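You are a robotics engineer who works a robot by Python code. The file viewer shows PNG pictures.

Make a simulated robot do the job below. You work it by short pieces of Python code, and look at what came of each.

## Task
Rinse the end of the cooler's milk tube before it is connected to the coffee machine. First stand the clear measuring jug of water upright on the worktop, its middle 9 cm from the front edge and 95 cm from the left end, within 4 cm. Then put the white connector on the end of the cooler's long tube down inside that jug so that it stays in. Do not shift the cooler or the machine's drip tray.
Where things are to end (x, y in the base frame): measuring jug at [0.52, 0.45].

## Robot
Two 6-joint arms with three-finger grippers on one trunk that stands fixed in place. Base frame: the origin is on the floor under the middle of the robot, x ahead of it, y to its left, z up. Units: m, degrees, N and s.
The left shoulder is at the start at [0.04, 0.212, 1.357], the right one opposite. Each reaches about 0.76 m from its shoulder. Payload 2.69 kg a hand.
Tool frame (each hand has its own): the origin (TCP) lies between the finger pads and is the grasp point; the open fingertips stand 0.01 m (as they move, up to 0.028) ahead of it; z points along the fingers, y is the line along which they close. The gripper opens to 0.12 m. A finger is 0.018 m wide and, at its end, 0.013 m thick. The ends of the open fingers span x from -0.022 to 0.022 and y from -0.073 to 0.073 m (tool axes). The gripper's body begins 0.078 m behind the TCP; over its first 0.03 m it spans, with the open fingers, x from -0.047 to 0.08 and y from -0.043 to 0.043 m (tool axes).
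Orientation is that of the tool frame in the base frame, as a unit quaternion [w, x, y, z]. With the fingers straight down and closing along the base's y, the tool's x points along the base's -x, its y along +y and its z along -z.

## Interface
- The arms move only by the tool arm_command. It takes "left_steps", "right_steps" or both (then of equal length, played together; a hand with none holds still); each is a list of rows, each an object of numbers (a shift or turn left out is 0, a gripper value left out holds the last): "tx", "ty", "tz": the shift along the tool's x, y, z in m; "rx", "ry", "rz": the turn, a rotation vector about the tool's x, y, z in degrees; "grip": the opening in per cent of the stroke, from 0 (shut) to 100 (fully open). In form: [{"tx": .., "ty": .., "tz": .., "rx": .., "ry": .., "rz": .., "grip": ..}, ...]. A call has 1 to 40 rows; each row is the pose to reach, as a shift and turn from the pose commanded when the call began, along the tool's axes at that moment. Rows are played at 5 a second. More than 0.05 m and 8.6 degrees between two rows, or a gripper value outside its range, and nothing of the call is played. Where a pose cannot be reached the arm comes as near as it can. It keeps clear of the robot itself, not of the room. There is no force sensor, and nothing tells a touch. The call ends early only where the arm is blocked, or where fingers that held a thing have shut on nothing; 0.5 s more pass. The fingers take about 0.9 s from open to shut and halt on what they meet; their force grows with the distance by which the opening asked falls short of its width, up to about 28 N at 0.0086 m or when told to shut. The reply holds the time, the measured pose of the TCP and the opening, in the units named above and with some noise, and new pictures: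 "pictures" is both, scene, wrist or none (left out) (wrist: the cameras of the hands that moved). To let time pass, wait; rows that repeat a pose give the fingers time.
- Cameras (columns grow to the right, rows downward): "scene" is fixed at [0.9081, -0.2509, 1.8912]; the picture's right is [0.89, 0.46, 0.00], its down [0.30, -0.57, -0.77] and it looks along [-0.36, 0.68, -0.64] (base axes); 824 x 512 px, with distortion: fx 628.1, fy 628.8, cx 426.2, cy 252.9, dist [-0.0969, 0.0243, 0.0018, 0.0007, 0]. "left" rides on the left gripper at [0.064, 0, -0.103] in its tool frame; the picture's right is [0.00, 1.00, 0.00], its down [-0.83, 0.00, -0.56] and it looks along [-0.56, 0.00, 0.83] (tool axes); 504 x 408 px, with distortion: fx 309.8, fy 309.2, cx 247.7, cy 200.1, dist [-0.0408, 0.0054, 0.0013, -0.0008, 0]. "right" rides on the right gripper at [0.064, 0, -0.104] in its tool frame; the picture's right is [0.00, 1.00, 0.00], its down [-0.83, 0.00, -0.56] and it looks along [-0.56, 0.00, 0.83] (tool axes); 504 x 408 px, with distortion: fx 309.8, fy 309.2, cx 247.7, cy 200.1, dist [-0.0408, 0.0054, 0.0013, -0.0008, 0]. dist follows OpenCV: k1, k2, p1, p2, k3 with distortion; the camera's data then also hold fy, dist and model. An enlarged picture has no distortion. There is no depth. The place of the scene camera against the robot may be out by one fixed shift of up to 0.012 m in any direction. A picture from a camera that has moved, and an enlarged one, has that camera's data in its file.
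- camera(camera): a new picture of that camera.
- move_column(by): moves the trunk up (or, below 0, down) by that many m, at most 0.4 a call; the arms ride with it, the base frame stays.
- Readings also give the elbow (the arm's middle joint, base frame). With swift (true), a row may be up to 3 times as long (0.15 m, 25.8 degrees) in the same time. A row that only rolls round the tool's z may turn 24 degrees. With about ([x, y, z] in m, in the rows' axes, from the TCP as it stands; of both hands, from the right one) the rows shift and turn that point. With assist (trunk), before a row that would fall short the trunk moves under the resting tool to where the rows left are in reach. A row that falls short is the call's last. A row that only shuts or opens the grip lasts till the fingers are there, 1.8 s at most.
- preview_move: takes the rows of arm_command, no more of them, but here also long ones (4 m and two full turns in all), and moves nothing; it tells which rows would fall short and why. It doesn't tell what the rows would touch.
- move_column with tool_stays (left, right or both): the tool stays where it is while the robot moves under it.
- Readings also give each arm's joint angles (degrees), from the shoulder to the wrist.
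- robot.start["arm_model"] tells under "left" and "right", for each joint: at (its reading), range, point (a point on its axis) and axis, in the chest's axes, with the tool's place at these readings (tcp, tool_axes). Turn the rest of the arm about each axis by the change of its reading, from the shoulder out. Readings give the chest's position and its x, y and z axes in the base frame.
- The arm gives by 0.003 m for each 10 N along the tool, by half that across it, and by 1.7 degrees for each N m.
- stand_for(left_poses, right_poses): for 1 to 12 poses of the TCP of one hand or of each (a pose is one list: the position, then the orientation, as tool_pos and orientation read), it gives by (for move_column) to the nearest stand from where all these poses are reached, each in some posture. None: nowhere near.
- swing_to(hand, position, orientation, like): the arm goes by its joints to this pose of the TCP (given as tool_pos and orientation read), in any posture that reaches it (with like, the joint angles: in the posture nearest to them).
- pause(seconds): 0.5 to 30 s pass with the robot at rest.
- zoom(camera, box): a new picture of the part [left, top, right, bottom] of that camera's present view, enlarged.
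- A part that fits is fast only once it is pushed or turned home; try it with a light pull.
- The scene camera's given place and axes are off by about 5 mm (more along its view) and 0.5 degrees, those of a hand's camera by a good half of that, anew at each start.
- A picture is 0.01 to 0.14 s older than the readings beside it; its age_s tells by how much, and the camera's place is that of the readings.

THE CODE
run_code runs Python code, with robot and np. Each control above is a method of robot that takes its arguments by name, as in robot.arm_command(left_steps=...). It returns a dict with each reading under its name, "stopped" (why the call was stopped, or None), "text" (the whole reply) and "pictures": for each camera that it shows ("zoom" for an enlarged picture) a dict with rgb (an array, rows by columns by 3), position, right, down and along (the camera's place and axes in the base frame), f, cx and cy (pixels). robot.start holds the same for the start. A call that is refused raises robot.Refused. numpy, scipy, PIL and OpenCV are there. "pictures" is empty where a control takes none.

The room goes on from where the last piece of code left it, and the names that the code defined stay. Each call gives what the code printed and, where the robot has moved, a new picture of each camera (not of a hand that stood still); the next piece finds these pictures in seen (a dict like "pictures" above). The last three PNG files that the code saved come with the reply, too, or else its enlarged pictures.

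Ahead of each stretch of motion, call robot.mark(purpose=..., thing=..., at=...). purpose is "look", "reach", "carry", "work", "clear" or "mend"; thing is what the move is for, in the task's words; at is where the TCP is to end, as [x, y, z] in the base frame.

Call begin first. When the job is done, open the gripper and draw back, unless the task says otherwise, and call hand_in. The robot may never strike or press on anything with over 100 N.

Request:
begin()

```text
The code runs in /workdir/runs/start0.
clock: 0.0
left_tool_pos: [0.312, 0.428, 1.3328]
left_orientation: [-0.001, 0.0, 1.0, 0.001]
left_opening: 0.12
left_joint angles: [-1.3, 133.3, 0.0, 95.9, 133.1, -84.7, 4.3]
left_elbow: [0.0724, 0.426, 1.5568]
right_tool_pos: [0.5531, -0.211, 1.1356]
right_orientation: [-0.001, 0.001, 1.0, 0.0]
right_opening: 0.1199
right_joint angles: [69.6, 0.0, 0.0, 45.6, 0.0, -115.2, 0.0]
right_elbow: [0.3245, -0.2099, 1.282]
trunk travel left (down, up): [-0.483, 0.014]
chest position: [-0.0001, 0.0006, 1.356]
chest axes: [[1.0, 0.0, -0.0002], [0.0, 1.0, -0.0002], [0.0002, 0.0002, 1.0]]
at 0 s; pictures: scene, right, left
```

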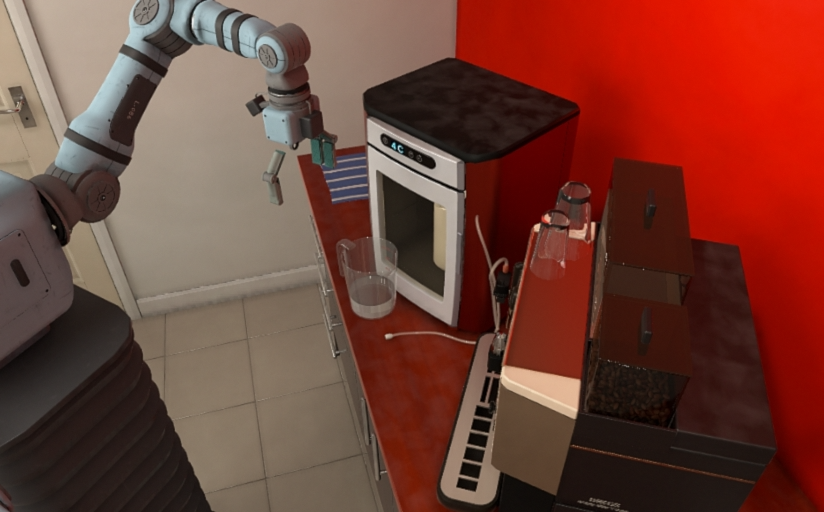

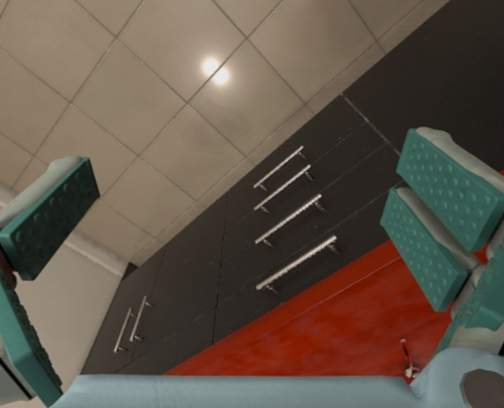

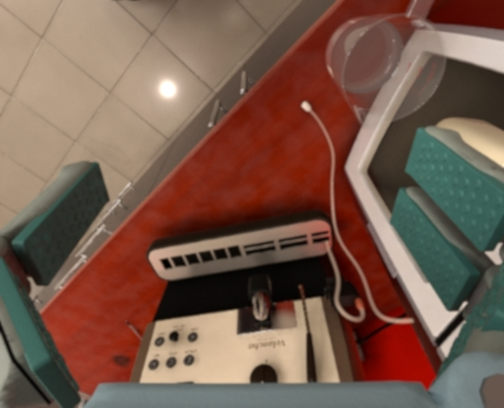

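```python
import json
s=robot.start
for k,v in s.items():
    if k=='pictures':
        for c,p in v.items():
            print(c,{kk:(vv if kk!='rgb' else vv.shape) for kk,vv in p.items()})
    else: print(k,v)
z1=robot.zoom(camera='scene',box=[310,200,510,360])
z2=robot.zoom(camera='left',box=[280,0,460,150])
z3=robot.zoom(camera='left',box=[270,80,450,340])
for z in (z1,z2,z3):
    print(z['text']); print({kk:(vv if kk!='rgb' else vv.shape) for kk,vv in z['pictures']['zoom'].items()})
```

```text
stopped None
text clock: 0.0
left_tool_pos: [0.312, 0.428, 1.3328]
left_orientation: [-0.001, 0.0, 1.0, 0.001]
left_opening: 0.12
left_joint angles: [-1.3, 133.3, 0.0, 95.9, 133.1, -84.7, 4.3]
left_elbow: [0.0724, 0.426, 1.5568]
right_tool_pos: [0.5531, -0.211, 1.1356]
right_orientation: [-0.001, 0.001, 1.0, 0.0]
right_opening: 0.1199
right_joint angles: [69.6, 0.0, 0.0, 45.6, 0.0, -115.2, 0.0]
right_elbow: [0.3245, -0.2099, 1.282]
trunk travel left (down, up): [-0.483, 0.014]
chest position: [-0.0001, 0.0006, 1.356]
chest axes: [[1.0, 0.0, -0.0002], [0.0, 1.0, -0.0002], [0.0002, 0.0002, 1.0]]
clock 0.0
left_tool_pos [0.312, 0.428, 1.3328]
left_orientation [-0.001, 0.0, 1.0, 0.001]
left_opening 0.12
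left_joint angles [-1.3, 133.3, 0.0, 95.9, 133.1, -84.7, 4.3]
left_elbow [0.0724, 0.426, 1.5568]
right_tool_pos [0.5531, -0.211, 1.1356]
right_orientation [-0.001, 0.001, 1.0, 0.0]
right_opening 0.1199
right_joint angles [69.6, 0.0, 0.0, 45.6, 0.0, -115.2, 0.0]
right_elbow [0.3245, -0.2099, 1.282]
trunk travel left (down, up) [-0.483, 0.014]
chest position [-0.0001, 0.0006, 1.356]
chest axes [[1.0, 0.0, -0.0002], [0.0, 1.0, -0.0002], [0.0002, 0.0002, 1.0]]
scene {'position': array([ 0.9081, -0.2509,  1.8912]), 'right': array([0.8862, 0.4633, 0.    ]), 'down': array([ 0.2955, -0.5652, -0.7702]), 'along': array([-0.3568,  0.6826, -0.6378]), 'f': 628.1, 'cx': 426.2, 'cy': 252.9, 'fy': 628.8, 'dist': array([-0.0969,  0.0243,  0.0018,  0.0007,  0.    ]), 'model': 'radial', 'age_s': 0.119, 'rgb': (512, 824, 3)}
right {'position': array([ 0.4884, -0.2114,  1.2401]), 'right': array([-5.2e-03,  1.0e+00, -7.0e-04]), 'down': array([0.8327, 0.0048, 0.5538]), 'along': array([ 0.5538,  0.0022, -0.8327]), 'f': 309.8, 'cx': 247.7, 'cy': 200.1, 'fy': 309.2, 'dist': array([-0.0408,  0.0054,  0.0013, -0.0008,  0.    ]), 'model': 'radial', 'age_s': 0.043, 'rgb': (408, 504, 3)}
left {'position': array([0.2484, 0.4273, 1.4356]), 'right': array([ 5.1e-03,  1.0e+00, -2.0e-04]), 'down': array([ 0.8311, -0.0042,  0.5561]), 'along': array([ 0.5561, -0.0029, -0.8311]), 'f': 309.8, 'cx': 247.7, 'cy': 200.1, 'fy': 309.2, 'dist': array([-0.0408,  0.0054,  0.0013, -0.0008,  0.    ]), 'model': 'radial', 'age_s': 0.042, 'rgb': (408, 504, 3)}
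arm_model {'left': {'at': [-1.33, 133.33, 0.0, 95.86, 133.09, -84.66, 4.28], 'range': [[-66.0, 170.0], [-23.0, 147.0], [0.0, 0.0], [2.0, 144.0], [-164.0, 164.0], [-115.0, 115.0], [-172.0, 172.0]], 'point': [[0.0398, 0.1472, 0.0001], [0.0398, 0.2118, 0.0001], [0.0411, 0.2758, 0.0605], [0.0721, 0.425, 0.2006], [0.1512, 0.4394, 0.2124], [0.3125, 0.4273, 0.1973], [0.3125, 0.4273, 0.1423]], 'axis': [[0.0, -1.0, -0.0002], [0.9997, 0.0, -0.023], [0.0, 0.0, 0.0], [-0.0167, 0.6864, -0.7271], [-0.9929, 0.0743, 0.0929], [-0.0746, -0.9972, -0.0001], [-0.0002, -0.0001, 1.0]], 'slides': [False, False, False, False, False, False, False], 'tcp': [0.3126, 0.4273, -0.0231], 'tool_axes': [[-1.0, -0.0001, -0.0002], [-0.0001, 1.0, 0.0001], [0.0002, 0.0001, -1.0]]}, 'right': {'at': [69.58, 0.0, 0.0, 45.56, 0.0, -115.17, 0.0], 'range': [[-66.0, 170.0], [-23.0, 147.0], [0.0, 0.0], [2.0, 144.0], [-164.0, 164.0], [-115.0, 115.0], [-172.0, 172.0]], 'point': [[0.0398, -0.1476, 0.0001], [0.0398, -0.2123, 0.0001], [0.1222, -0.2123, -0.0306], [0.3241, -0.2123, -0.0762], [0.4051, -0.2123, -0.0688], [0.5522, -0.2123, 0.0002], [0.5521, -0.2123, -0.0548]], 'axis': [[0.0, -1.0, -0.0002], [-0.3488, 0.0002, -0.9372], [0.0, 0.0, 0.0], [0.0, -1.0, -0.0002], [0.9052, -0.0001, 0.4249], [0.0, -1.0, -0.0001], [-0.0004, 0.0001, -1.0]], 'slides': [False, False, False, False, False, False, False], 'tcp': [0.5521, -0.2123, -0.2202], 'tool_axes': [[-1.0, 0.0, 0.0004], [0.0, 1.0, 0.0001], [-0.0004, 0.0001, -1.0]]}}
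3.18 times; it has an f, cx and cy of its own
{'position': array([ 0.9081, -0.2509,  1.8912]), 'right': array([0.8862, 0.4633, 0.    ]), 'down': array([ 0.2955, -0.5652, -0.7702]), 'along': array([-0.3568,  0.6826, -0.6378]), 'f': 1998.6, 'cx': 464.0, 'cy': 168.9, 'age_s': 0.119, 'rgb': (511, 824, 3)}
2.58 times; it has an f, cx and cy of its own
{'position': array([0.2484, 0.4273, 1.4356]), 'right': array([ 5.1e-03,  1.0e+00, -2.0e-04]), 'down': array([ 0.8311, -0.0042,  0.5561]), 'along': array([ 0.5561, -0.0029, -0.8311]), 'f': 799.5, 'cx': -74.7, 'cy': 538.1, 'age_s': 0.042, 'rgb': (408, 504, 3)}
1.53 times; it has an f, cx and cy of its own
{'position': array([0.2484, 0.4273, 1.4356]), 'right': array([ 5.1e-03,  1.0e+00, -2.0e-04]), 'down': array([ 0.8311, -0.0042,  0.5561]), 'along': array([ 0.5561, -0.0029, -0.8311]), 'f': 473.7, 'cx': 90.3, 'cy': 188.9, 'age_s': 0.042, 'rgb': (408, 504, 3)}
at 0 s; pictures: 002_zoom.png, 003_zoom.png, 004_zoom.png
```

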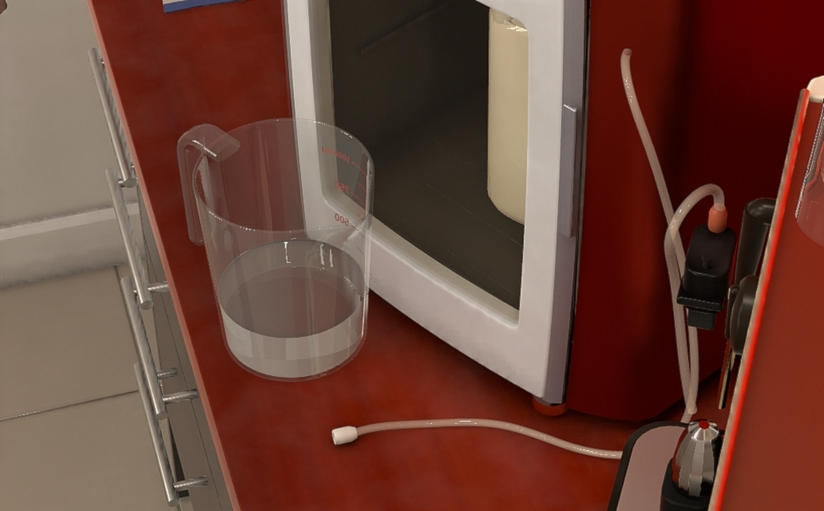

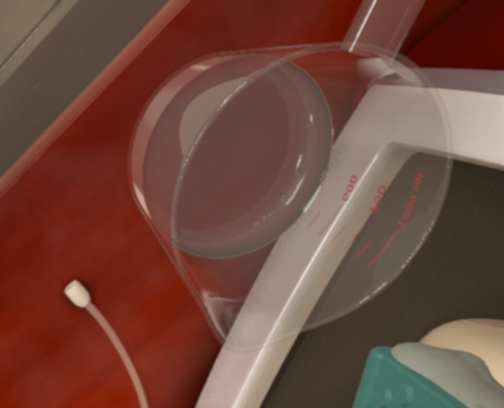

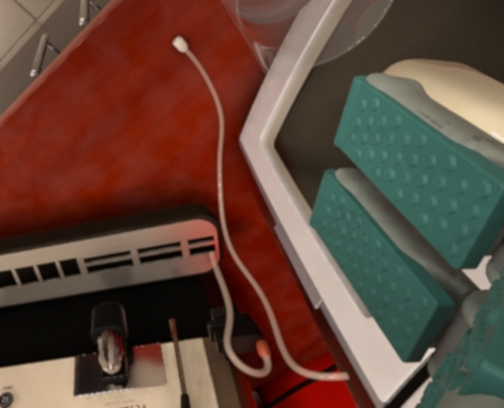

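```python
import cv2
from PIL import Image, ImageDraw
from scipy.spatial.transform import Rotation as Rot, Slerp
def ray(p,uv):
    K=np.array([[p['f'],0,p['cx']],[0,p.get('fy',p['f']),p['cy']],[0,0,1.]])
    d=np.array(p.get('dist',np.zeros(5)),float)
    n=cv2.undistortPoints(np.array([[uv]],float),K,d)[0,0]
    v=n[0]*np.array(p['right'])+n[1]*np.array(p['down'])+np.array(p['along'])
    return np.array(p['position']),v/np.linalg.norm(v)
def proj(p,X):
    X=np.atleast_2d(np.array(X,float))-np.array(p['position'])
    c=np.stack([X@np.array(p['right']),X@np.array(p['down']),X@np.array(p['along'])],1)
    K=np.array([[p['f'],0,p['cx']],[0,p.get('fy',p['f']),p['cy']],[0,0,1.]])
    d=np.array(p.get('dist',np.zeros(5)),float)
    return cv2.projectPoints(c,np.zeros(3),np.zeros(3),K,d)[0][:,0]
def tri(*obs):
    A=np.zeros((3,3));b=np.zeros(3);rs=[]
    for p,uv in obs:
        o,v=ray(p,uv);M=np.eye(3)-np.outer(v,v);A+=M;b+=M@o;rs.append((o,M))
    X=np.linalg.solve(A,b)
    return X.round(4),[round(float(np.linalg.norm(M@(X-o))),4) for o,M in rs]
def onz(p,uv,z):
    o,v=ray(p,uv);return o+v*(z-o[2])/v[2]
S0=s['pictures']['scene'];L0=s['pictures']['left'];R0=s['pictures']['right']
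Z1,Z2,Z3=[z['pictures']['zoom'] for z in (z1,z2,z3)]
print('conn',tri((Z1,(344,435)),(Z2,(77,294))))
print('tube root',tri((Z1,(627,52)),(Z3,(346,376))))
print('orange',tri((Z1,(718,216)),(Z3,(263,349))))
za=robot.zoom(camera='scene',box=[320,222,420,327])['pictures']['zoom']
zb=robot.zoom(camera='scene',box=[370,300,510,370])['pictures']['zoom']
zc=robot.zoom(camera='left',box=[280,85,350,145])['pictures']['zoom']
```

```text
conn (array([0.4109, 0.5278, 0.8975]), [0.0008, 0.0008])
tube root (array([0.5629, 0.6148, 1.2153]), [0.0041, 0.0041])
orange (array([0.6351, 0.5915, 1.1364]), [0.0031, 0.0031])
at 0 s; pictures: 005_zoom.png, 006_zoom.png, 007_zoom.png
```

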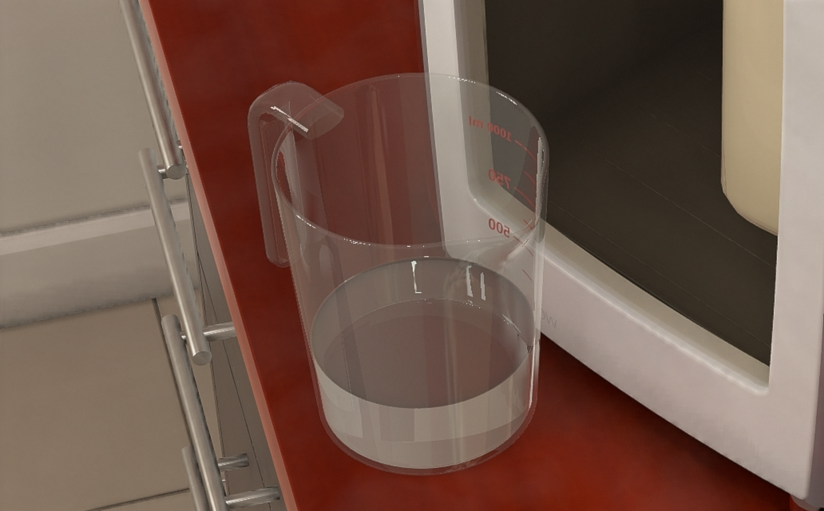

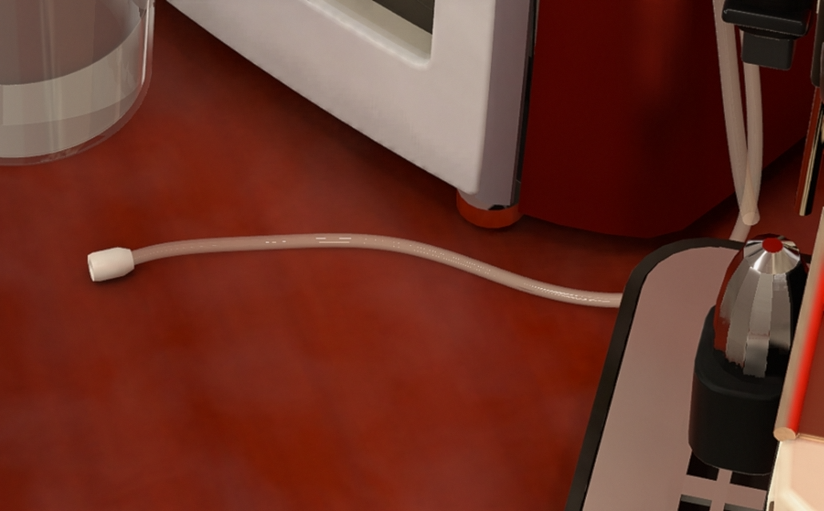

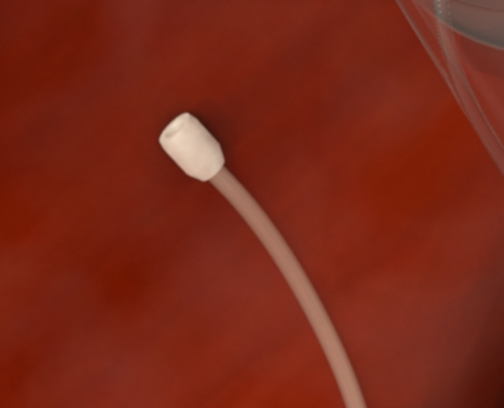

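```python
print('conn',tri((zb,(111,264)),(zc,(192,147))))
print('conn tip',tri((zb,(91,267)),(zc,(175,126))),'conn back',tri((zb,(133,257)),(zc,(215,172))))
def ortho(p,z,x0=0.1,x1=0.9,y0=0.0,y1=1.0,res=0.001):
    xs=np.arange(x1,x0,-res);ys=np.arange(y1,y0,-res)
    X,Y=np.meshgrid(xs,ys,indexing='ij')
    P=np.stack([X.ravel(),Y.ravel(),np.full(X.size,z)],1)
    uv=proj(p,P).reshape(X.shape+(2,)).astype(np.float32)
    im=cv2.remap(np.ascontiguousarray(p['rgb']),uv[...,0],uv[...,1],cv2.INTER_CUBIC)
    im=Image.fromarray(im);d=ImageDraw.Draw(im)
    for x in np.arange(x0,x1+1e-6,0.1):
        r=(x1-x)/res;d.line([(0,r),(len(ys),r)],fill=(0,255,0));d.text((2,r),'x%.1f'%x)
    for y in np.arange(y0,y1+1e-6,0.1):
        c=(y1-y)/res;d.line([(c,0),(c,len(xs))],fill=(0,255,0));d.text((c+2,12),'y%.1f'%y)
    c=(y1-0.45)/res;r=(x1-0.52)/res;q=0.05/res
    d.ellipse([c-q,r-q,c+q,r+q],outline=(255,255,0))
    return im
ortho(S0,0.895).save('o1.png');ortho(L0,0.895).save('o2.png')
```

```text
conn (array([0.4111, 0.5282, 0.8969]), [0.0007, 0.0007])
conn tip (array([0.4055, 0.5232, 0.8972]), [0.0007, 0.0007]) conn back (array([0.4171, 0.5344, 0.898 ]), [0.0011, 0.0011])
at 0 s; pictures: o1.png, o2.png
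```

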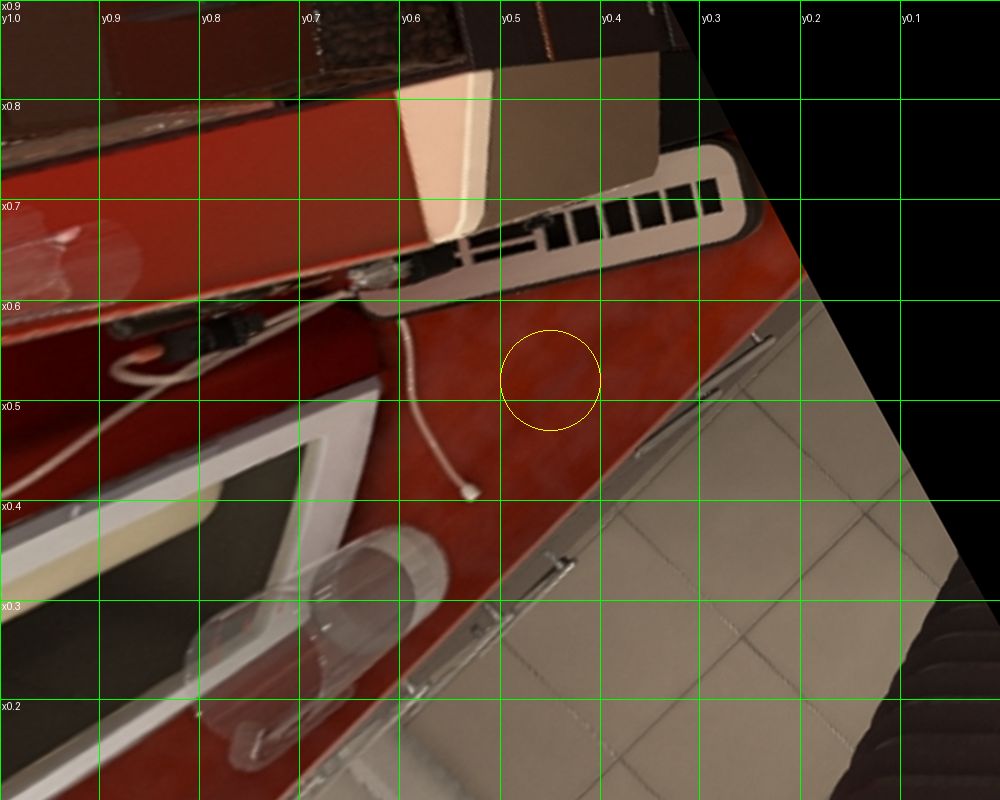

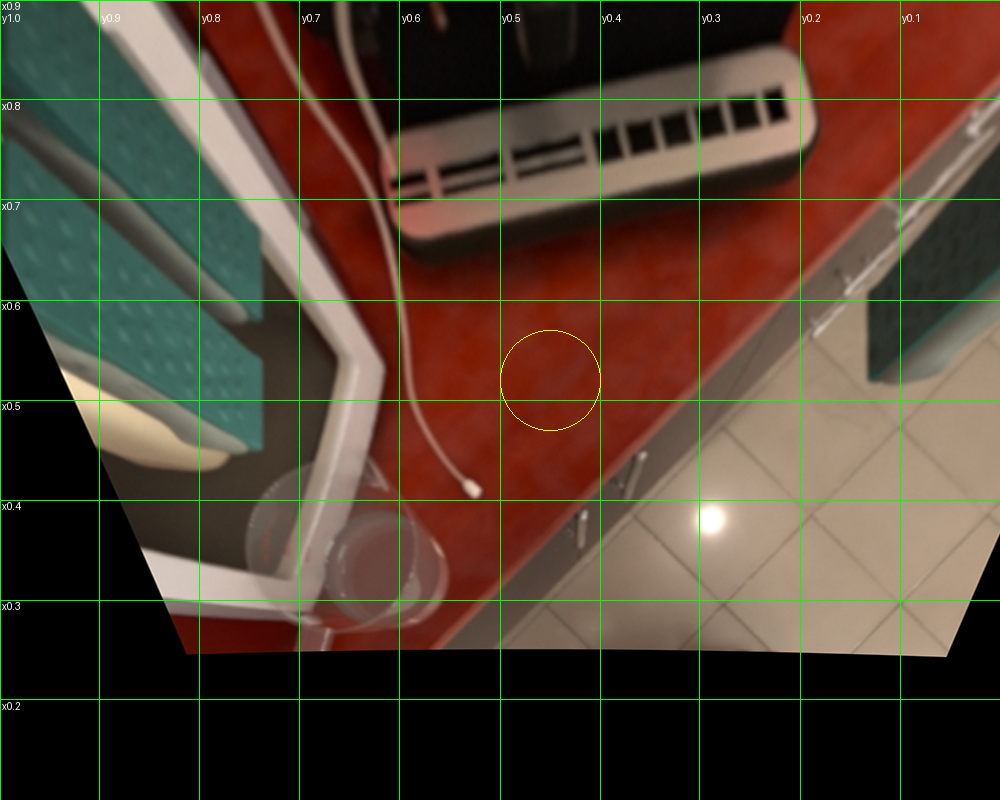

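```python
from scipy.optimize import least_squares
def fitcirc(obs,x0):
    def f(x):
        r=[]
        for p,pts in obs:
            th=np.linspace(0,2*np.pi,1440)
            C=np.stack([x[0]+x[3]*np.cos(th),x[1]+x[3]*np.sin(th),np.full_like(th,x[2])],1)
            uv=proj(p,C)
            for q in pts:
                P=onz(p,q,x[2]); r.append(np.hypot(P[0]-x[0],P[1]-x[1])-x[3])
        return np.array(r)
    o=least_squares(f,x0);return o.x.round(4),np.abs(o.fun).max().round(4)
print('rim',fitcirc([(za,[(272,168),(290,205),(335,236),(400,246),(549,160),(530,112),(490,85),(420,73),(360,82)]),(Z2,[(172,215),(185,158),(215,108),(255,72),(300,50),(350,43),(420,72),(450,130),(445,205),(405,268),(360,302)])],[0.32,0.6,1.05,0.06]))
print('base',fitcirc([(za,[(325,425),(360,459),(420,474),(480,464),(522,433)]),(Z2,[(128,165),(138,115),(165,78),(195,59),(133,195)])],[0.32,0.6,0.9,0.05]))
print('water',fitcirc([(za,[(311,340),(340,386),(420,408),(490,392),(534,330),(500,275),(425,257),(350,280)]),(Z2,[(144,170),(165,105),(210,66),(260,54),(315,85),(333,135),(305,212),(255,250),(205,256),(160,225)])],[0.32,0.6,0.95,0.05]))
zd=robot.zoom(camera='left',box=[370,0,460,70])['pictures']['zoom']
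ze=robot.zoom(camera='scene',box=[280,40,620,340])['pictures']['zoom']
zf=robot.zoom(camera='scene',box=[400,180,700,512])['pictures']['zoom']
```

```text
rim (array([0.3248, 0.6067, 1.0345, 0.0617]), np.float64(0.0039))
base (array([0.3249, 0.6048, 0.8915, 0.0524]), np.float64(0.0011))
water (array([0.3251, 0.6059, 0.9313, 0.0523]), np.float64(0.0025))
at 0 s; pictures: 008_zoom.png, 009_zoom.png, 010_zoom.png
```

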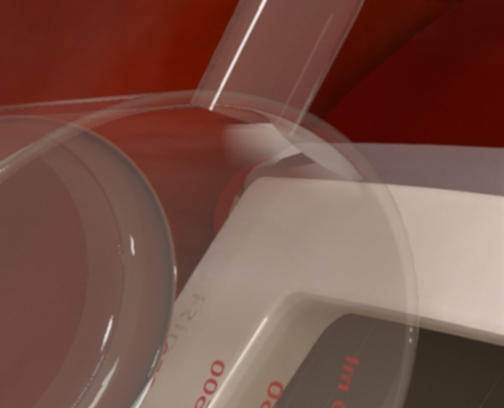

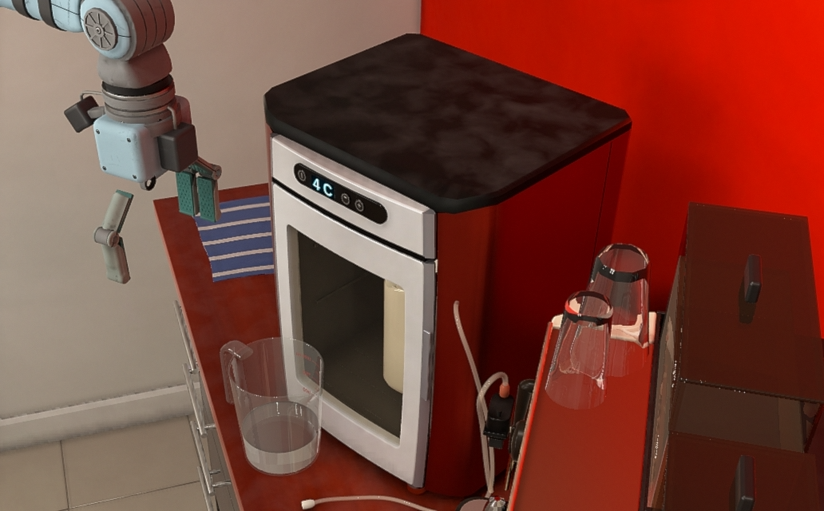

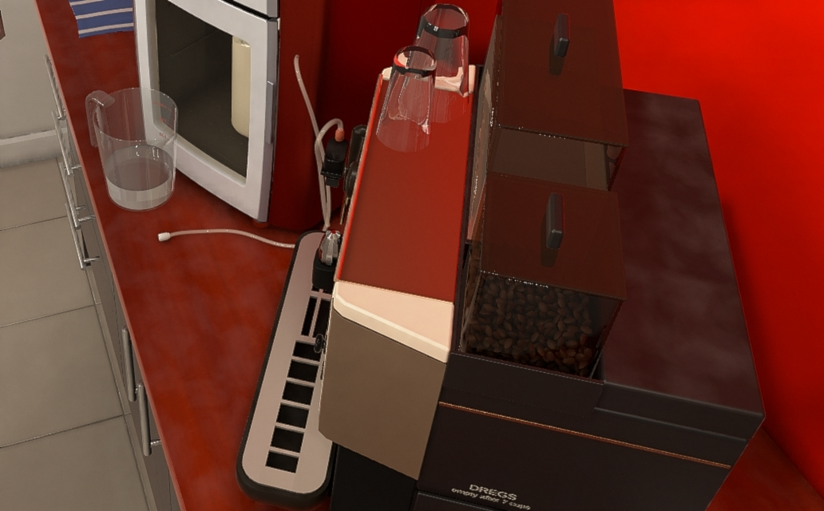

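```python
zg=robot.zoom(camera='left',box=[120,200,440,408])['pictures']['zoom']
zh=robot.zoom(camera='scene',box=[220,10,380,220])['pictures']['zoom']
zi=robot.zoom(camera='scene',box=[325,228,385,283])['pictures']['zoom']
```

```text
at 0 s; pictures: 011_zoom.png, 012_zoom.png, 013_zoom.png
```

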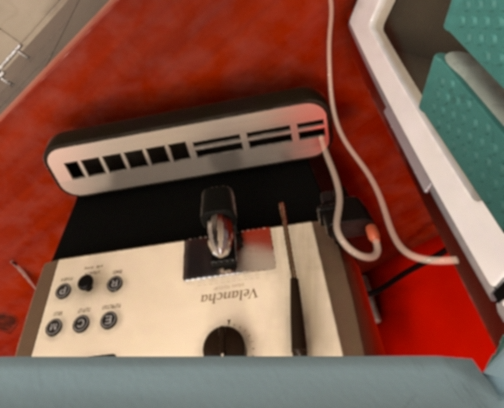

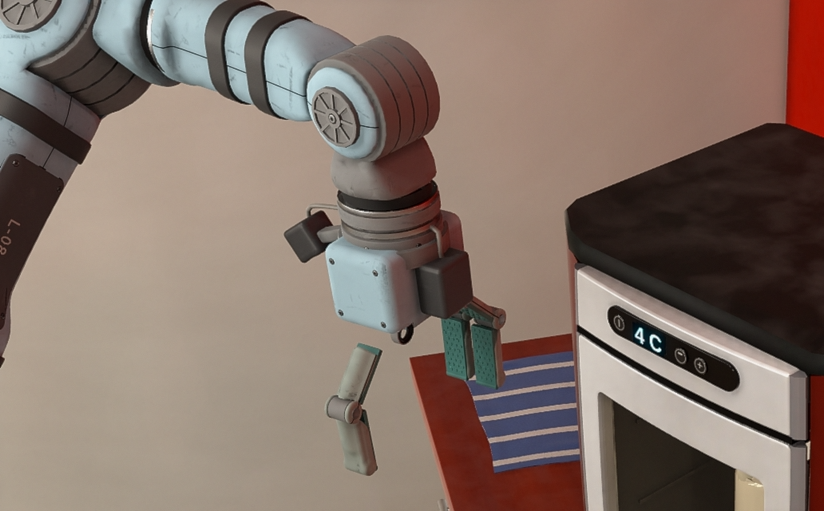

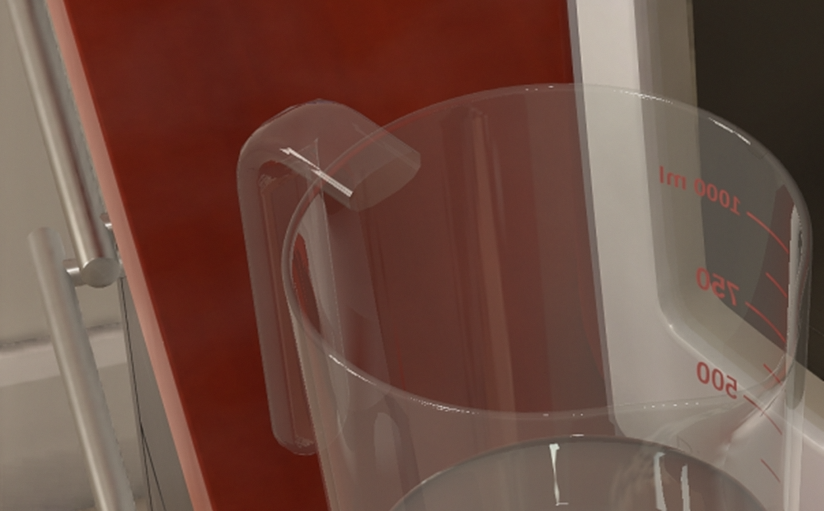

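```python
zj=robot.zoom(camera='scene',box=[440,205,540,355])['pictures']['zoom']
zk=robot.zoom(camera='left',box=[310,220,440,335])['pictures']['zoom']
zl=robot.zoom(camera='left',box=[280,95,380,235])['pictures']['zoom']
```

```text
at 0 s; pictures: 014_zoom.png, 015_zoom.png, 016_zoom.png
```

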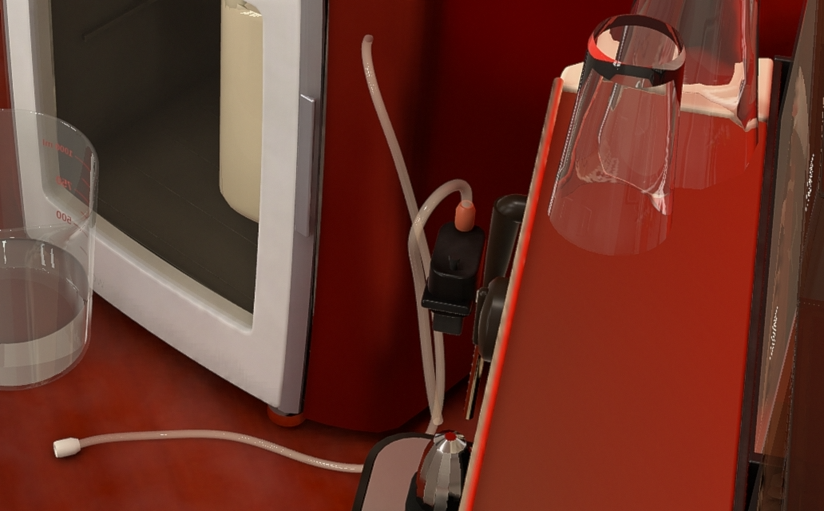

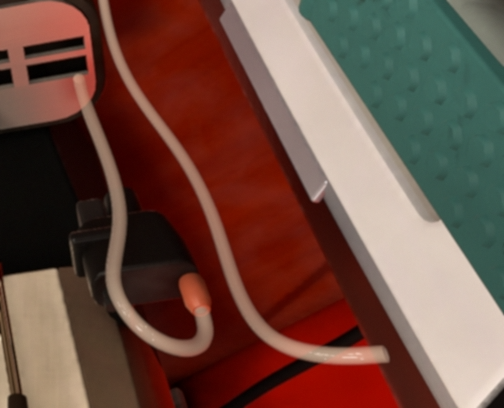

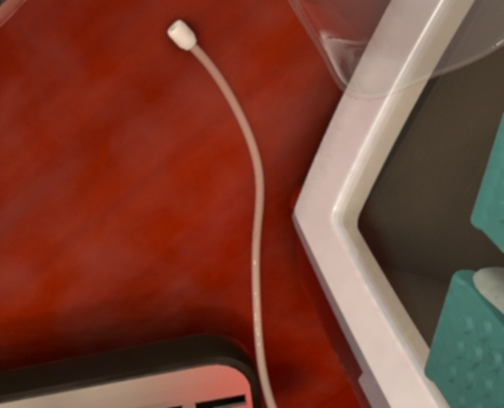

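```python
np.set_printoptions(precision=4,suppress=True,linewidth=150)
def dens(pts,n=20):
    pts=np.array(pts,float);return np.concatenate([np.linspace(a,b,n,endpoint=False) for a,b in zip(pts[:-1],pts[1:])]+[pts[-1:]])
sc=dens([(368,38),(366,60),(372,88),(385,125),(402,170),(412,208),(418,270),(424,330),(429,380),(434,410),(430,434),(415,455),(390,466),(360,468),(330,466),(300,457),(260,444),(220,435),(170,434),(120,437),(80,443)])
lp=[(zk,q) for q in [(387,355),(345,356),(305,352),(270,336),(243,302),(225,255),(208,205),(185,160),(155,120),(125,75),(110,35),(104,2)]]+[(zl,q) for q in [(258,330),(256,290),(257,240),(260,195),(255,155),(240,115),(220,80),(194,49)]]
T=[]
for p,q in lp:
    c=[(tri((p,q),(zj,tuple(u))),u) for u in sc]
    e=np.array([k[0][1][0] for k in c])
    loc=[i for i in range(len(e)) if e[i]<=e[max(0,i-15):i+16].min() and e[i]<0.006]
    print(q,[(c[i][0][0],e[i]) for i in loc[::3]][:4])
print('cooler door bottom right',tri((zj,(284,412)),(zl,(296,215))))
print('window bottom right',tri((zj,(250,328)),(zl,(333,222))))
print('window bottom left',tri((zi,(660,322)),(zd,(287,293))))
print('door handle top',tri((zj,(312,97)),(zk,(316,200))))
print('short tube end',tri((zj,(436,423)),(zk,(80,76))))
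print('tray hole',tri((zf,(266,466)),(zg,(65,164))))
print('spout top',tri((zj,(451,437)),(zg,(222,255))))
print('steam tip',tri((zj,(469,417)),(zg,(282,203))))
print('panel lower right',tri((zf,(320,433)),(zg,(45,262))))
print('handle root A',tri((zi,(352,200)),(zd,(194,100))),'B',tri((zi,(420,155)),(zd,(293,135))))
print('spout',tri((za,(540,236)),(Z2,(222,346))))
for q in [(352,200),(420,155),(278,148),(325,103)]:print(q,onz(zi,q,1.03))
for q in [(194,100),(293,135),(240,0),(366,0)]:print(q,onz(zd,q,1.03))
```

```text
(387, 355) [(array([0.5626, 0.6157, 1.2154]), np.float64(0.0047))]
(345, 356) [(array([0.5649, 0.6056, 1.2179]), np.float64(0.0003))]
(305, 352) [(array([0.5687, 0.5951, 1.214 ]), np.float64(0.0001))]
(270, 336) [(array([0.575 , 0.5885, 1.2031]), np.float64(0.0001))]
(243, 302) [(array([0.5832, 0.5878, 1.1828]), np.float64(0.0001))]
(225, 255) [(array([0.592 , 0.5924, 1.1542]), np.float64(0.0001))]
(208, 205) [(array([0.5995, 0.5975, 1.1219]), np.float64(0.0001))]
(185, 160) [(array([0.605 , 0.5979, 1.0901]), np.float64(0.0002))]
(155, 120) [(array([0.6115, 0.5945, 1.0579]), np.float64(0.0001))]
(125, 75) [(array([0.6197, 0.5917, 1.016 ]), np.float64(0.0001))]
(110, 35) [(array([0.6256, 0.5944, 0.9764]), np.float64(0.0001))]
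(104, 2) [(array([0.6243, 0.5975, 0.9484]), np.float64(0.0001))]
(258, 330) [(array([0.6132, 0.5992, 0.921 ]), np.float64(0.0002))]
(256, 290) [(array([0.5923, 0.5992, 0.9013]), np.float64(0.0002))]
(257, 240) [(array([0.5596, 0.5983, 0.8867]), np.float64(0.0001))]
(260, 195) [(array([0.5242, 0.5952, 0.887 ]), np.float64(0.0002))]
(255, 155) [(array([0.4921, 0.5857, 0.8925]), np.float64(0.0))]
(240, 115) [(array([0.4641, 0.5719, 0.8933]), np.float64(0.0001))]
(220, 80) [(array([0.4404, 0.5558, 0.8947]), np.float64(0.0))]
(194, 49) [(array([0.4202, 0.5372, 0.8972]), np.float64(0.0003))]
cooler door bottom right (array([0.5247, 0.6106, 0.9105]), [0.0035, 0.0035])
window bottom right (array([0.4981, 0.6125, 0.9703]), [0.0029, 0.0029])
window bottom left (array([0.3109, 0.675 , 0.9558]), [0.0027, 0.0027])
door handle top (array([0.5366, 0.6035, 1.1728]), [0.0035, 0.0035])
short tube end (array([0.638 , 0.5729, 0.9921]), [0.004, 0.004])
tray hole (array([0.708 , 0.2403, 0.9684]), [0.0022, 0.0022])
spout top (array([0.6876, 0.4465, 1.1237]), [0.003, 0.003])
steam tip (array([0.6738, 0.5171, 1.0656]), [0.0032, 0.0032])
panel lower right (array([0.7631, 0.2343, 1.0812]), [0.0012, 0.0012])
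handle root A (array([0.2654, 0.6112, 1.0215]), [0.0002, 0.0002]) B (array([0.2714, 0.6333, 1.0225]), [0.001, 0.001])
spout (array([0.3994, 0.5837, 1.0339]), [0.0029, 0.0029])
(352, 200) [0.2717 0.603  1.03  ]
(420, 155) [0.2767 0.6246 1.03  ]
(278, 148) [0.2456 0.6113 1.03  ]
(325, 103) [0.246  0.6308 1.03  ]
(194, 100) [0.2649 0.6073 1.03  ]
(293, 135) [0.2715 0.6305 1.03  ]
(240, 0) [0.2473 0.6118 1.03  ]
(366, 0) [0.2474 0.638  1.03  ]
at 0 s; pictures: none, as the robot has not moved
```

```python
def q2R(q): return Rot.from_quat([q[1],q[2],q[3],q[0]])
def R2q(R): x,y,z,w=R.as_quat(); return [float(w),float(x),float(y),float(z)]
RD=Rot.from_matrix(np.diag([-1.,1,-1]))
def ori(yaw,rx=0,ry=0): return Rot.from_euler('z',yaw,degrees=True)*RD*Rot.from_euler('x',rx,degrees=True)*Rot.from_euler('y',ry,degrees=True)
def az(a): return np.array([np.cos(np.radians(a)),np.sin(np.radians(a)),0])
AM=s['arm_model']['left']
def fk(q,chest=np.array([0,0.0006,1.356])):
    R=Rot.identity();t=np.zeros(3);pts=[]
    for i in range(7):
        p=np.array(AM['point'][i]);a=np.array(AM['axis'][i]);pts.append(R.apply(p)+t+chest)
        Ri=Rot.from_rotvec(a*np.radians(q[i]-AM['at'][i]));t=t+R.apply(p-Ri.apply(p));R=R*Ri
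    return R.apply(AM['tcp'])+t+chest,R*Rot.from_matrix(np.array(AM['tool_axes']).T),np.array(pts)
def ik(P,R,q0,chest=np.array([0,0.0006,1.356])):
    idx=[0,1,3,4,5,6];rg=np.array(AM['range'])[idx]
    def f(x):
        q=np.zeros(7);q[idx]=x;p,r,_=fk(q,chest);return np.r_[p-P,0.2*(r*R.inv()).as_rotvec()]
    o=least_squares(f,np.clip(np.array(q0)[idx],rg[:,0]+1e-3,rg[:,1]-1e-3),bounds=(rg[:,0],rg[:,1]));q=np.zeros(7);q[idx]=o.x
    return q,np.linalg.norm(o.fun)
cmd={'p':np.array([0.3123,0.428,1.3328]),'R':RD,'g':100.}
def rows_of(poses):
    rows=[]
    for P,R,g in poses:
        t=cmd['R'].inv().apply(np.array(P)-cmd['p']);r=(cmd['R'].inv()*R).as_rotvec(degrees=True)
        d=dict(tx=float(t[0]),ty=float(t[1]),tz=float(t[2]),rx=float(r[0]),ry=float(r[1]),rz=float(r[2]))
        if g is not None:d['grip']=float(g)
        rows.append(d)
    return rows
def play(poses,pictures='none'):
    global last
    r=robot.arm_command(left_steps=rows_of(poses),pictures=pictures);last=r
    cmd['p']=np.array(poses[-1][0],float);cmd['R']=poses[-1][1]
    gs=[g for _,_,g in poses if g is not None]
    if gs:cmd['g']=gs[-1]
    print('stopped',r['stopped'],'t',r['clock'],'pos',r['left_tool_pos'],'err',np.array(r['left_tool_pos'])-cmd['p'],'rot err',(q2R(r['left_orientation'])*cmd['R'].inv()).as_rotvec(degrees=True).round(2),'open',r['left_opening'],'q',r['left_joint angles'],'chest',r['chest position'])
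    return r
from scipy.interpolate import PchipInterpolator
def path(keys,start=None):
    # keys: (time, pos, R, grip); smooth, at rest at both ends
    st=start or (cmd['p'],cmd['R'],cmd['g'])
    ts=np.array([0]+[k[0] for k in keys])
    V=np.array([np.r_[st[0],0,0,0,st[2]]]+[np.r_[k[1],(st[1].inv()*k[2]).as_rotvec(),k[3]] for k in keys])
    f=PchipInterpolator(np.r_[-1,ts,ts[-1]+1],np.vstack([V[0],V,V[-1]]))
    out=[]
    for t in np.linspace(0,ts[-1],int(round(ts[-1]*5))+1)[1:]:
        v=f(t);out.append((v[:3],st[1]*Rot.from_rotvec(v[3:6]),float(np.clip(v[6],0,100))))
    return out
JC=np.array([0.325,0.6055,0])
G=JC+0.0595*az(-108)+[0,0,1.02]
q=s['left_joint angles']
for nm,P,R in [('pre',G+[0,0,0.08],ori(-18,-3)),('grasp',G,ori(-18,-3)),('place',np.array([0.52,0.45,1.02])+0.0595*az(-83),ori(7,-3)),('tube',np.array([0.43,0.547,0.92]),ori(40)),('above',np.array([0.52,0.45,1.12]),ori(45)),('in',np.array([0.52,0.45,0.975]),ori(45))]:
    q,e=ik(P,R,q);print(nm,P,q.round(1),round(e,4),'elbow',fk(q)[2][3],'z',R.apply([0,0,1]))
print(robot.preview_move(left_steps=rows_of([(G+[0,0,0.08],ori(-18,-3),40),(G,ori(-18,-3),40),(np.array([0.52,0.45,1.02])+0.0595*az(-83),ori(7,-3),40)]))['text'])
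# finger pad corners in the tool frame
def tool_on_y(p,uv,y,P,R):
    o,v=ray(p,uv);o=R.inv().apply(o-P);v=R.inv().apply(v);return o+v*(y-o[1])/v[1]
for uv in [(419,128),(405,170),(400,188),(391,220),(449,310),(480,272),(484,251)]:print(uv,tool_on_y(L0,uv,0.06,cmd['p'],RD))
for uv in [(99,162),(108,200),(45,286),(15,245)]:print(uv,tool_on_y(L0,uv,-0.06,cmd['p'],RD))
```

```text
pre [0.3066 0.5489 1.1   ] [ -7.8  90.    0.   88.9  87.3 -81.3 -18.7] 0.0002 elbow [0.0672 0.5055 1.3524] z [ 0.0162  0.0498 -0.9986]
grasp [0.3066 0.5489 1.02  ] [  0.5  70.    0.   83.8  67.3 -87.2 -23.7] 0.0 elbow [0.0684 0.4879 1.2562] z [ 0.0162  0.0498 -0.9986]
place [0.5273 0.3909 1.02  ] [ 63.1  18.9   0.   28.5   5.5 -92.4  -9.7] 0.0 elbow [0.2998 0.3073 1.2556] z [-0.0064  0.0519 -0.9986]
tube [0.43  0.547 0.92 ] [ 53.7  36.9   0.   12.   21.7 -69.6   2.1] 0.0159 elbow [0.2451 0.3884 1.2396] z [ 0.  0. -1.]
above [0.52 0.45 1.12] [ 82.1  26.4   0.   12.    3.5 -94.8  19.1] 0.0007 elbow [0.3036 0.3429 1.3475] z [ 0.  0. -1.]
in [0.52  0.45  0.975] [ 65.   25.2   0.   12.   10.5 -75.9  19.9] 0.0169 elbow [0.292  0.3372 1.2693] z [ 0.  0. -1.]
left hand would fall short: row 1 (row 1: the arm can't take that pose from this posture; short by 0.067 m and 5.0 degrees; another posture of the arm reaches the last pose; with assist the robot looks for a place from which the rows are in reach)
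(419, 128) [0.0247 0.06   0.0016]
(405, 170) [0.0074 0.06   0.0023]
(400, 188) [-0.0006  0.06    0.002 ]
(391, 220) [-0.0162  0.06    0.0012]
(449, 310) [-0.0152  0.06   -0.0449]
(480, 272) [ 0.0038  0.06   -0.0474]
(484, 251) [ 0.0094  0.06   -0.0453]
(99, 162) [ 0.0091 -0.06    0.0069]
(108, 200) [-0.0079 -0.06    0.0051]
(45, 286) [-0.0058 -0.06   -0.0431]
(15, 245) [ 0.012  -0.06   -0.0452]
at 0 s; pictures: scene
```

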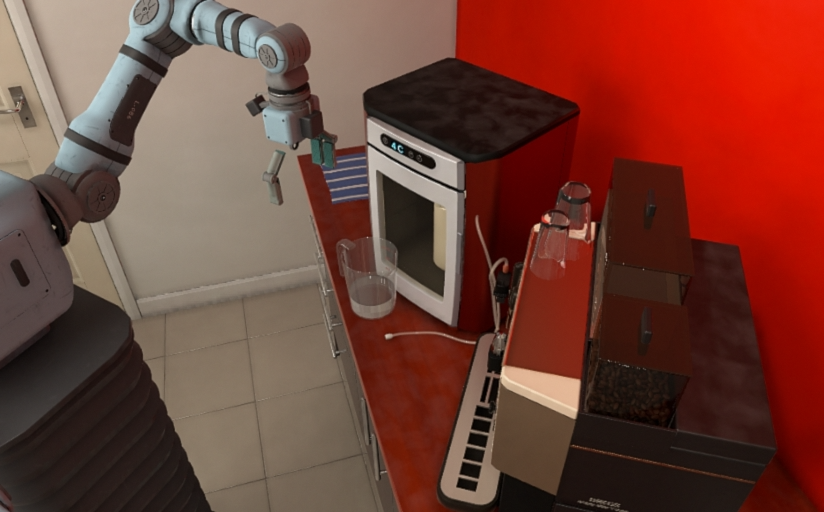

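```python
q=s['left_joint angles']
for P,R,g in path([(2.4,G+[0,0,0.08],ori(-18,-3),40)]):
    q,e=ik(P,R,q);print(P,q.round(1),round(e,4))
print(robot.preview_move(left_steps=rows_of(path([(2.4,G+[0,0,0.08],ori(-18,-3),40)])))['text'])
KP=[('pre',G+[0,0,0.08],ori(-18,-3)),('grasp',G,ori(-18,-3)),('place',np.array([0.52,0.45,1.02])+0.0595*az(-83),ori(7,-3)),('tube',np.array([0.43,0.547,0.92]),ori(40)),('above',np.array([0.52,0.45,1.12]),ori(45)),('in',np.array([0.52,0.45,0.975]),ori(45))]
print(robot.stand_for(left_poses=[list(map(float,P))+R2q(R) for _,P,R in KP])['text'])
for dz in (-0.1,-0.15,-0.2):
    q=s['left_joint angles'];print(dz)
    for nm,P,R in KP:
        ch=np.array([0,0.0006,1.356+dz]);q,e=ik(P,R,q,ch);print(' ',nm,q.round(1),round(e,4),'elbow',fk(q,ch)[2][3])
    print(robot.preview_move(left_steps=rows_of([(P-[0,0,dz],R,40) for _,P,R in KP]))['text'])
```

```text
[0.3122 0.4304 1.3282] [ -1.2 132.3   0.   96.3 132.  -84.5   4.3] 0.0
[0.3119 0.437  1.3156] [ -1.2 129.6   0.   97.2 129.1 -84.2   4.3] 0.0
[0.3114 0.4469 1.2964] [ -1.1 125.5   0.   98.3 124.6 -84.    4.1] 0.0
[0.3108 0.4593 1.2724] [ -1.  120.1   0.   99.2 118.9 -84.3   3.4] 0.0
[0.3102 0.4735 1.2452] [ -0.8 113.8   0.   99.6 112.2 -85.3   2.1] 0.0
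[0.3095 0.4885 1.2164] [ -0.3 106.8   0.   99.1 105.1 -87.   -0.2] 0.0
[0.3088 0.5034 1.1876] [  1.1  99.3   0.   97.9  97.5 -89.6  -3.4] 0.0
[0.3081 0.5176 1.1604] [  5.2  90.    0.   95.7  88.4 -95.   -7.8] 0.0007
[0.3075 0.53   1.1364] [  0.1  90.    0.   93.   87.6 -89.9 -12.2] 0.0019
[0.307  0.54   1.1172] [ -4.1  90.    0.   90.8  87.3 -85.5 -15.7] 0.0015
[0.3067 0.5465 1.1046] [ -6.8  90.    0.   89.4  87.3 -82.4 -17.9] 0.0006
[0.3066 0.5489 1.1   ] [ -7.8  90.    0.   88.9  87.3 -81.3 -18.7] 0.0002
left hand would fall short: row 9, 11 (row 9: the arm can't take that pose from this posture; short by 0.019 m and 1.0 degrees; another posture of the arm reaches the last pose; with assist the robot looks for a place from which the rows are in reach)
by: None
-0.1
  pre [  2.   99.6   0.   87.8  96.7 -91.3 -20.3] 0.0 elbow [0.0658 0.5015 1.3057]
  grasp [ -3.5  90.    0.   88.8  87.3 -85.9 -19. ] 0.0015 elbow [0.0674 0.5055 1.2545]
  place [  68.1   20.     0.    42.1    4.7 -110.7   -9.9] 0.0 elbow [0.3058 0.3126 1.1793]
  tube [ 54.7  41.    0.   32.1  22.3 -93.6   6.2] 0.0 elbow [0.2365 0.4046 1.1509]
  above [  94.    26.1    0.    12.    -1.8 -104.6   18.5] 0.005 elbow [0.3005 0.3414 1.3022]
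  in [ 76.7  26.3   0.   12.    5.8 -89.5  19.3] 0.0029 elbow [0.302  0.3421 1.2228]
left hand would fall short: row 2, 3, 4, 5, 6 (row 2: the arm can't take that pose from this posture; short by 0.051 m and 0.0 degrees; the last pose is in reach with the trunk moved by -0.05 m; with assist the robot looks for a place from which the rows are in reach)
-0.15
  pre [ -0.5 109.6   0.   84.  106.8 -90.4 -23.7] 0.0 elbow [0.0682 0.4885 1.3043]
  grasp [  7.3  90.    0.   88.8  87.  -96.4 -19.5] 0.0004 elbow [0.0673 0.5055 1.2097]
  place [  75.2   19.8    0.    39.3    2.2 -115.   -11.2] 0.0016 elbow [0.3136 0.3117 1.1627]
  tube [  56.1   42.9    0.    40.9   23.  -103.6    8.1] 0.0 elbow [0.2335 0.4118 1.1092]
  above [  99.9   25.6    0.    12.    -4.5 -108.4   18.1] 0.0118 elbow [0.2955 0.3389 1.2788]
  in [ 82.7  26.4   0.   12.    3.3 -95.3  19. ] 0.0006 elbow [0.3037 0.343  1.2002]
left hand would fall short: row 2, 3, 4, 5, 6 (row 2: the arm can't take that pose from this posture; short by 0.006 m and 0.0 degrees; another posture of the arm reaches the last pose; with assist the robot looks for a place from which the rows are in reach)
-0.2
  pre [ -2.6 118.3   0.   78.  115.7 -91.7 -28.7] 0.0 elbow [0.0738 0.4704 1.2939]
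  grasp [  0.8 103.8   0.   86.5 101.  -90.6 -21.4] 0.0 elbow [0.0665 0.497  1.2266]
  place [-44.9 147.    0.   68.2 163.4 -55.  -10.7] 0.0646 elbow [0.233  0.372  1.3107]
  tube [-65.8 136.2   0.   44.2 161.8 -65.    6.8] 0.0 elbow [0.2443 0.4151 1.2176]
  above [-44.3 147.    0.   44.5 164.  -78.3  21.2] 0.053 elbow [0.2312 0.372  1.3129]
  in [-56.7 147.    0.   54.5 164.  -59.7  23.2] 0.0337 elbow [0.2605 0.372  1.268 ]
left hand would fall short: row 3, 4, 5, 6 (row 3: joint 2 at its end (1 is at the shoulder); short by 0.099 m and 9.0 degrees; no clear posture reaches the last pose from here; it does with the tool turned by [11.0, -11.0, 0.0] degrees about the base axes; with assist the robot looks for a place from which the rows are in reach)
at 0 s; pictures: scene
```

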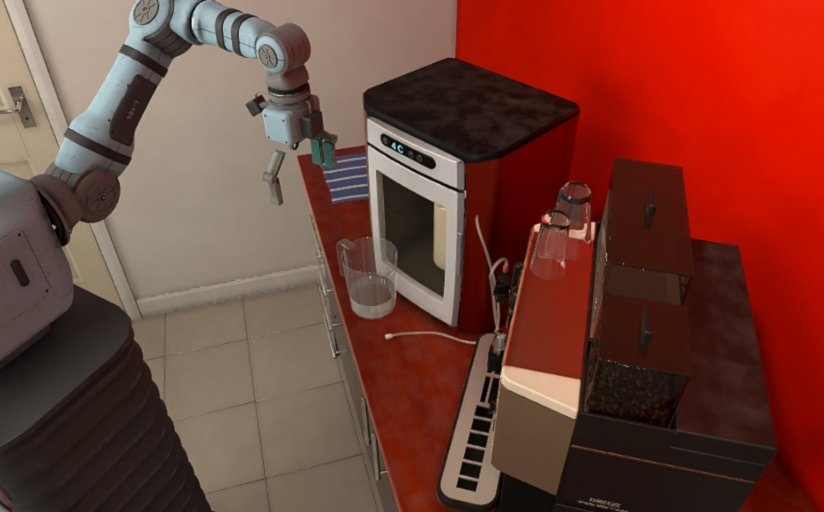

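```python
# worktop edge and left end
zm=robot.zoom(camera='scene',box=[285,135,385,205])['pictures']['zoom']
E=np.array([onz(za,(139,0),0.8915),onz(za,(298,510),0.8915),onz(zf,(185,510),0.8915),onz(Z2,(0,198),0.8915),onz(Z2,(190,0),0.8915)]);print(E)
d=E[2]-E[0];d/=np.linalg.norm(d);n=np.array([-d[1],d[0],0]);corner=onz(S0,(297.5,156.5),0.8915)
print('dir',d,'corner',corner,'target from edge',(np.array([0.52,0.45,0])-E[0])@n,'from left end',(np.array([0.52,0.45,0])-corner)@d)
GA=-97;G=JC+0.0595*az(GA)+[0,0,1.02];RG=ori(GA+90,-3)
TG=np.array([0.517,0.447,0]);PA=-84
qs=np.array(s['left_joint angles']);q=[20,55,0,80,50,-100,-10]
for nm,P,R in [('pre',G+[0,0,0.09],RG),('grasp',G,RG),('lift',G+[0.01,-0.02,0.04],RG),('over',TG+0.0595*az(PA)+[0,0,1.06],ori(PA+90,-3)),('place',TG+0.0595*az(PA)+[0,0,1.02],ori(PA+90,-3)),('out',TG+0.0595*az(PA)+[0,0,1.09],ori(PA+90,-3))]:
    q,e=ik(P,R,q);print(nm,P,q.round(1),round(e,4),'elbow',fk(q)[2][3])
    if nm=='pre':qpre=q.copy()
for t in np.linspace(0,1,11):
    p,r,pts=fk(qs+(qpre-qs)*t);print(round(t,1),p,r.apply([0,0,1]),'wrist',pts[5])
```

```text
[[0.0242 0.7948 0.8915]
 [0.3118 0.5133 0.8915]
 [0.6334 0.1904 0.8915]
 [0.3519 0.4743 0.8915]
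 [0.2477 0.5767 0.8915]]
dir [ 0.7099 -0.7043  0.    ] corner [-0.22    1.0485  0.8915] target from edge 0.10438798845280435 from left end 0.9468563355310369
pre [0.3177 0.5464 1.11  ] [  12.2   75.4    0.    87.    71.8 -100.9  -10.6] 0.0 elbow [0.0825 0.4961 1.2899]
grasp [0.3177 0.5464 1.02  ] [  7.2  65.1   0.   81.6  61.5 -92.8 -14.8] 0.0 elbow [0.0826 0.4783 1.2372]
lift [0.3277 0.5264 1.06  ] [  11.6   66.4    0.    87.7   63.  -100.3   -9.7] 0.0 elbow [0.0906 0.481  1.2467]
over [0.5232 0.3878 1.06  ] [  61.3   19.6    0.    41.8    6.5 -103.8   -9.7] 0.0 elbow [0.2954 0.3105 1.2477]
place [0.5232 0.3878 1.02  ] [ 60.1  18.9   0.   34.7   6.4 -95.6  -9.9] 0.0 elbow [0.294  0.3075 1.2419]
out [0.5232 0.3878 1.09  ] [  63.4   19.9    0.    44.6    6.1 -108.7   -9.9] 0.0 elbow [0.2988 0.312  1.2575]
0.0 [0.3123 0.4277 1.3328] [-0.0005 -0.0006 -1.    ] wrist [0.3124 0.4279 1.5532]
0.1 [0.3105 0.4518 1.3187] [ 0.0127  0.007  -0.9999] wrist [0.3076 0.4502 1.5391]
0.2 [0.309  0.4738 1.3021] [ 0.0237  0.0145 -0.9996] wrist [0.3037 0.4706 1.5224]
0.3 [0.3079 0.4935 1.2831] [ 0.0323  0.0218 -0.9992] wrist [0.3007 0.4888 1.5033]
0.4 [0.3073 0.5107 1.2621] [ 0.0382  0.0285 -0.9989] wrist [0.2989 0.5044 1.4822]
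0.5 [0.3074 0.525  1.2392] [ 0.0409  0.0347 -0.9986] wrist [0.2983 0.5174 1.4593]
0.6 [0.3081 0.5362 1.2149] [ 0.0405  0.04   -0.9984] wrist [0.2991 0.5274 1.4349]
0.7 [0.3094 0.544  1.1894] [ 0.0369  0.0444 -0.9983] wrist [0.3012 0.5343 1.4095]
0.8 [0.3115 0.5484 1.1632] [ 0.0299  0.0479 -0.9984] wrist [0.3048 0.5379 1.3832]
0.9 [0.3143 0.5493 1.1366] [ 0.0197  0.0504 -0.9985] wrist [0.3099 0.5382 1.3566]
1.0 [0.3177 0.5464 1.11  ] [ 0.0064  0.0519 -0.9986] wrist [0.3163 0.535  1.3301]
at 0 s; pictures: 025_zoom.png
```

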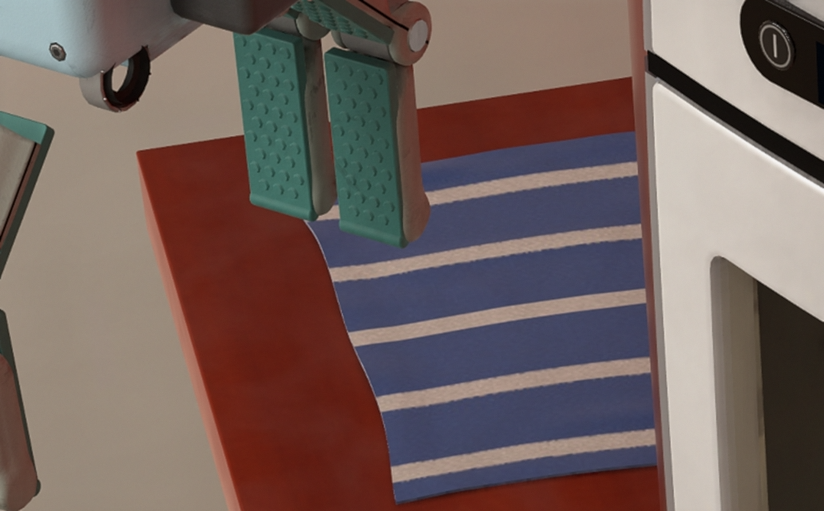

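```python
P=G+[0,0,0.085];qpre,e=ik(P,RG,qpre)
robot.mark(purpose='reach',thing='measuring jug',at=[float(v) for v in G])
r=robot.swing_to(hand='left',position=[float(v) for v in P],orientation=R2q(RG),like=[float(v) for v in qpre])
print(r['text']);last=r
cmd['p']=P.copy();cmd['R']=RG;print(P,R2q(RG))
```

```text
clock: 1.9
left_tool_pos: [0.3184, 0.5474, 1.1038]
left_orientation: [0.003, 0.061, 0.998, 0.023]
left_opening: 0.12
left_joint angles: [11.4, 75.1, 0.0, 86.4, 71.8, -99.8, -10.9]
left_elbow: [0.0828, 0.4943, 1.2882]
right_tool_pos: [0.5534, -0.2109, 1.1353]
right_orientation: [-0.002, 0.001, 1.0, 0.0]
right_opening: 0.1199
right_joint angles: [69.6, 0.0, 0.0, 45.4, 0.0, -115.0, 0.0]
right_elbow: [0.3245, -0.2099, 1.282]
trunk travel left (down, up): [-0.483, 0.014]
chest position: [0.0002, 0.0, 1.3581]
chest axes: [[1.0, -0.0001, -0.0003], [0.0001, 1.0, -0.0001], [0.0003, 0.0001, 1.0]]
[0.3177 0.5464 1.105 ] [0.0015980644636750991, 0.06102761972507958, 0.9977927625554207, 0.026128123022578602]
at 2 s; pictures: scene, left
```

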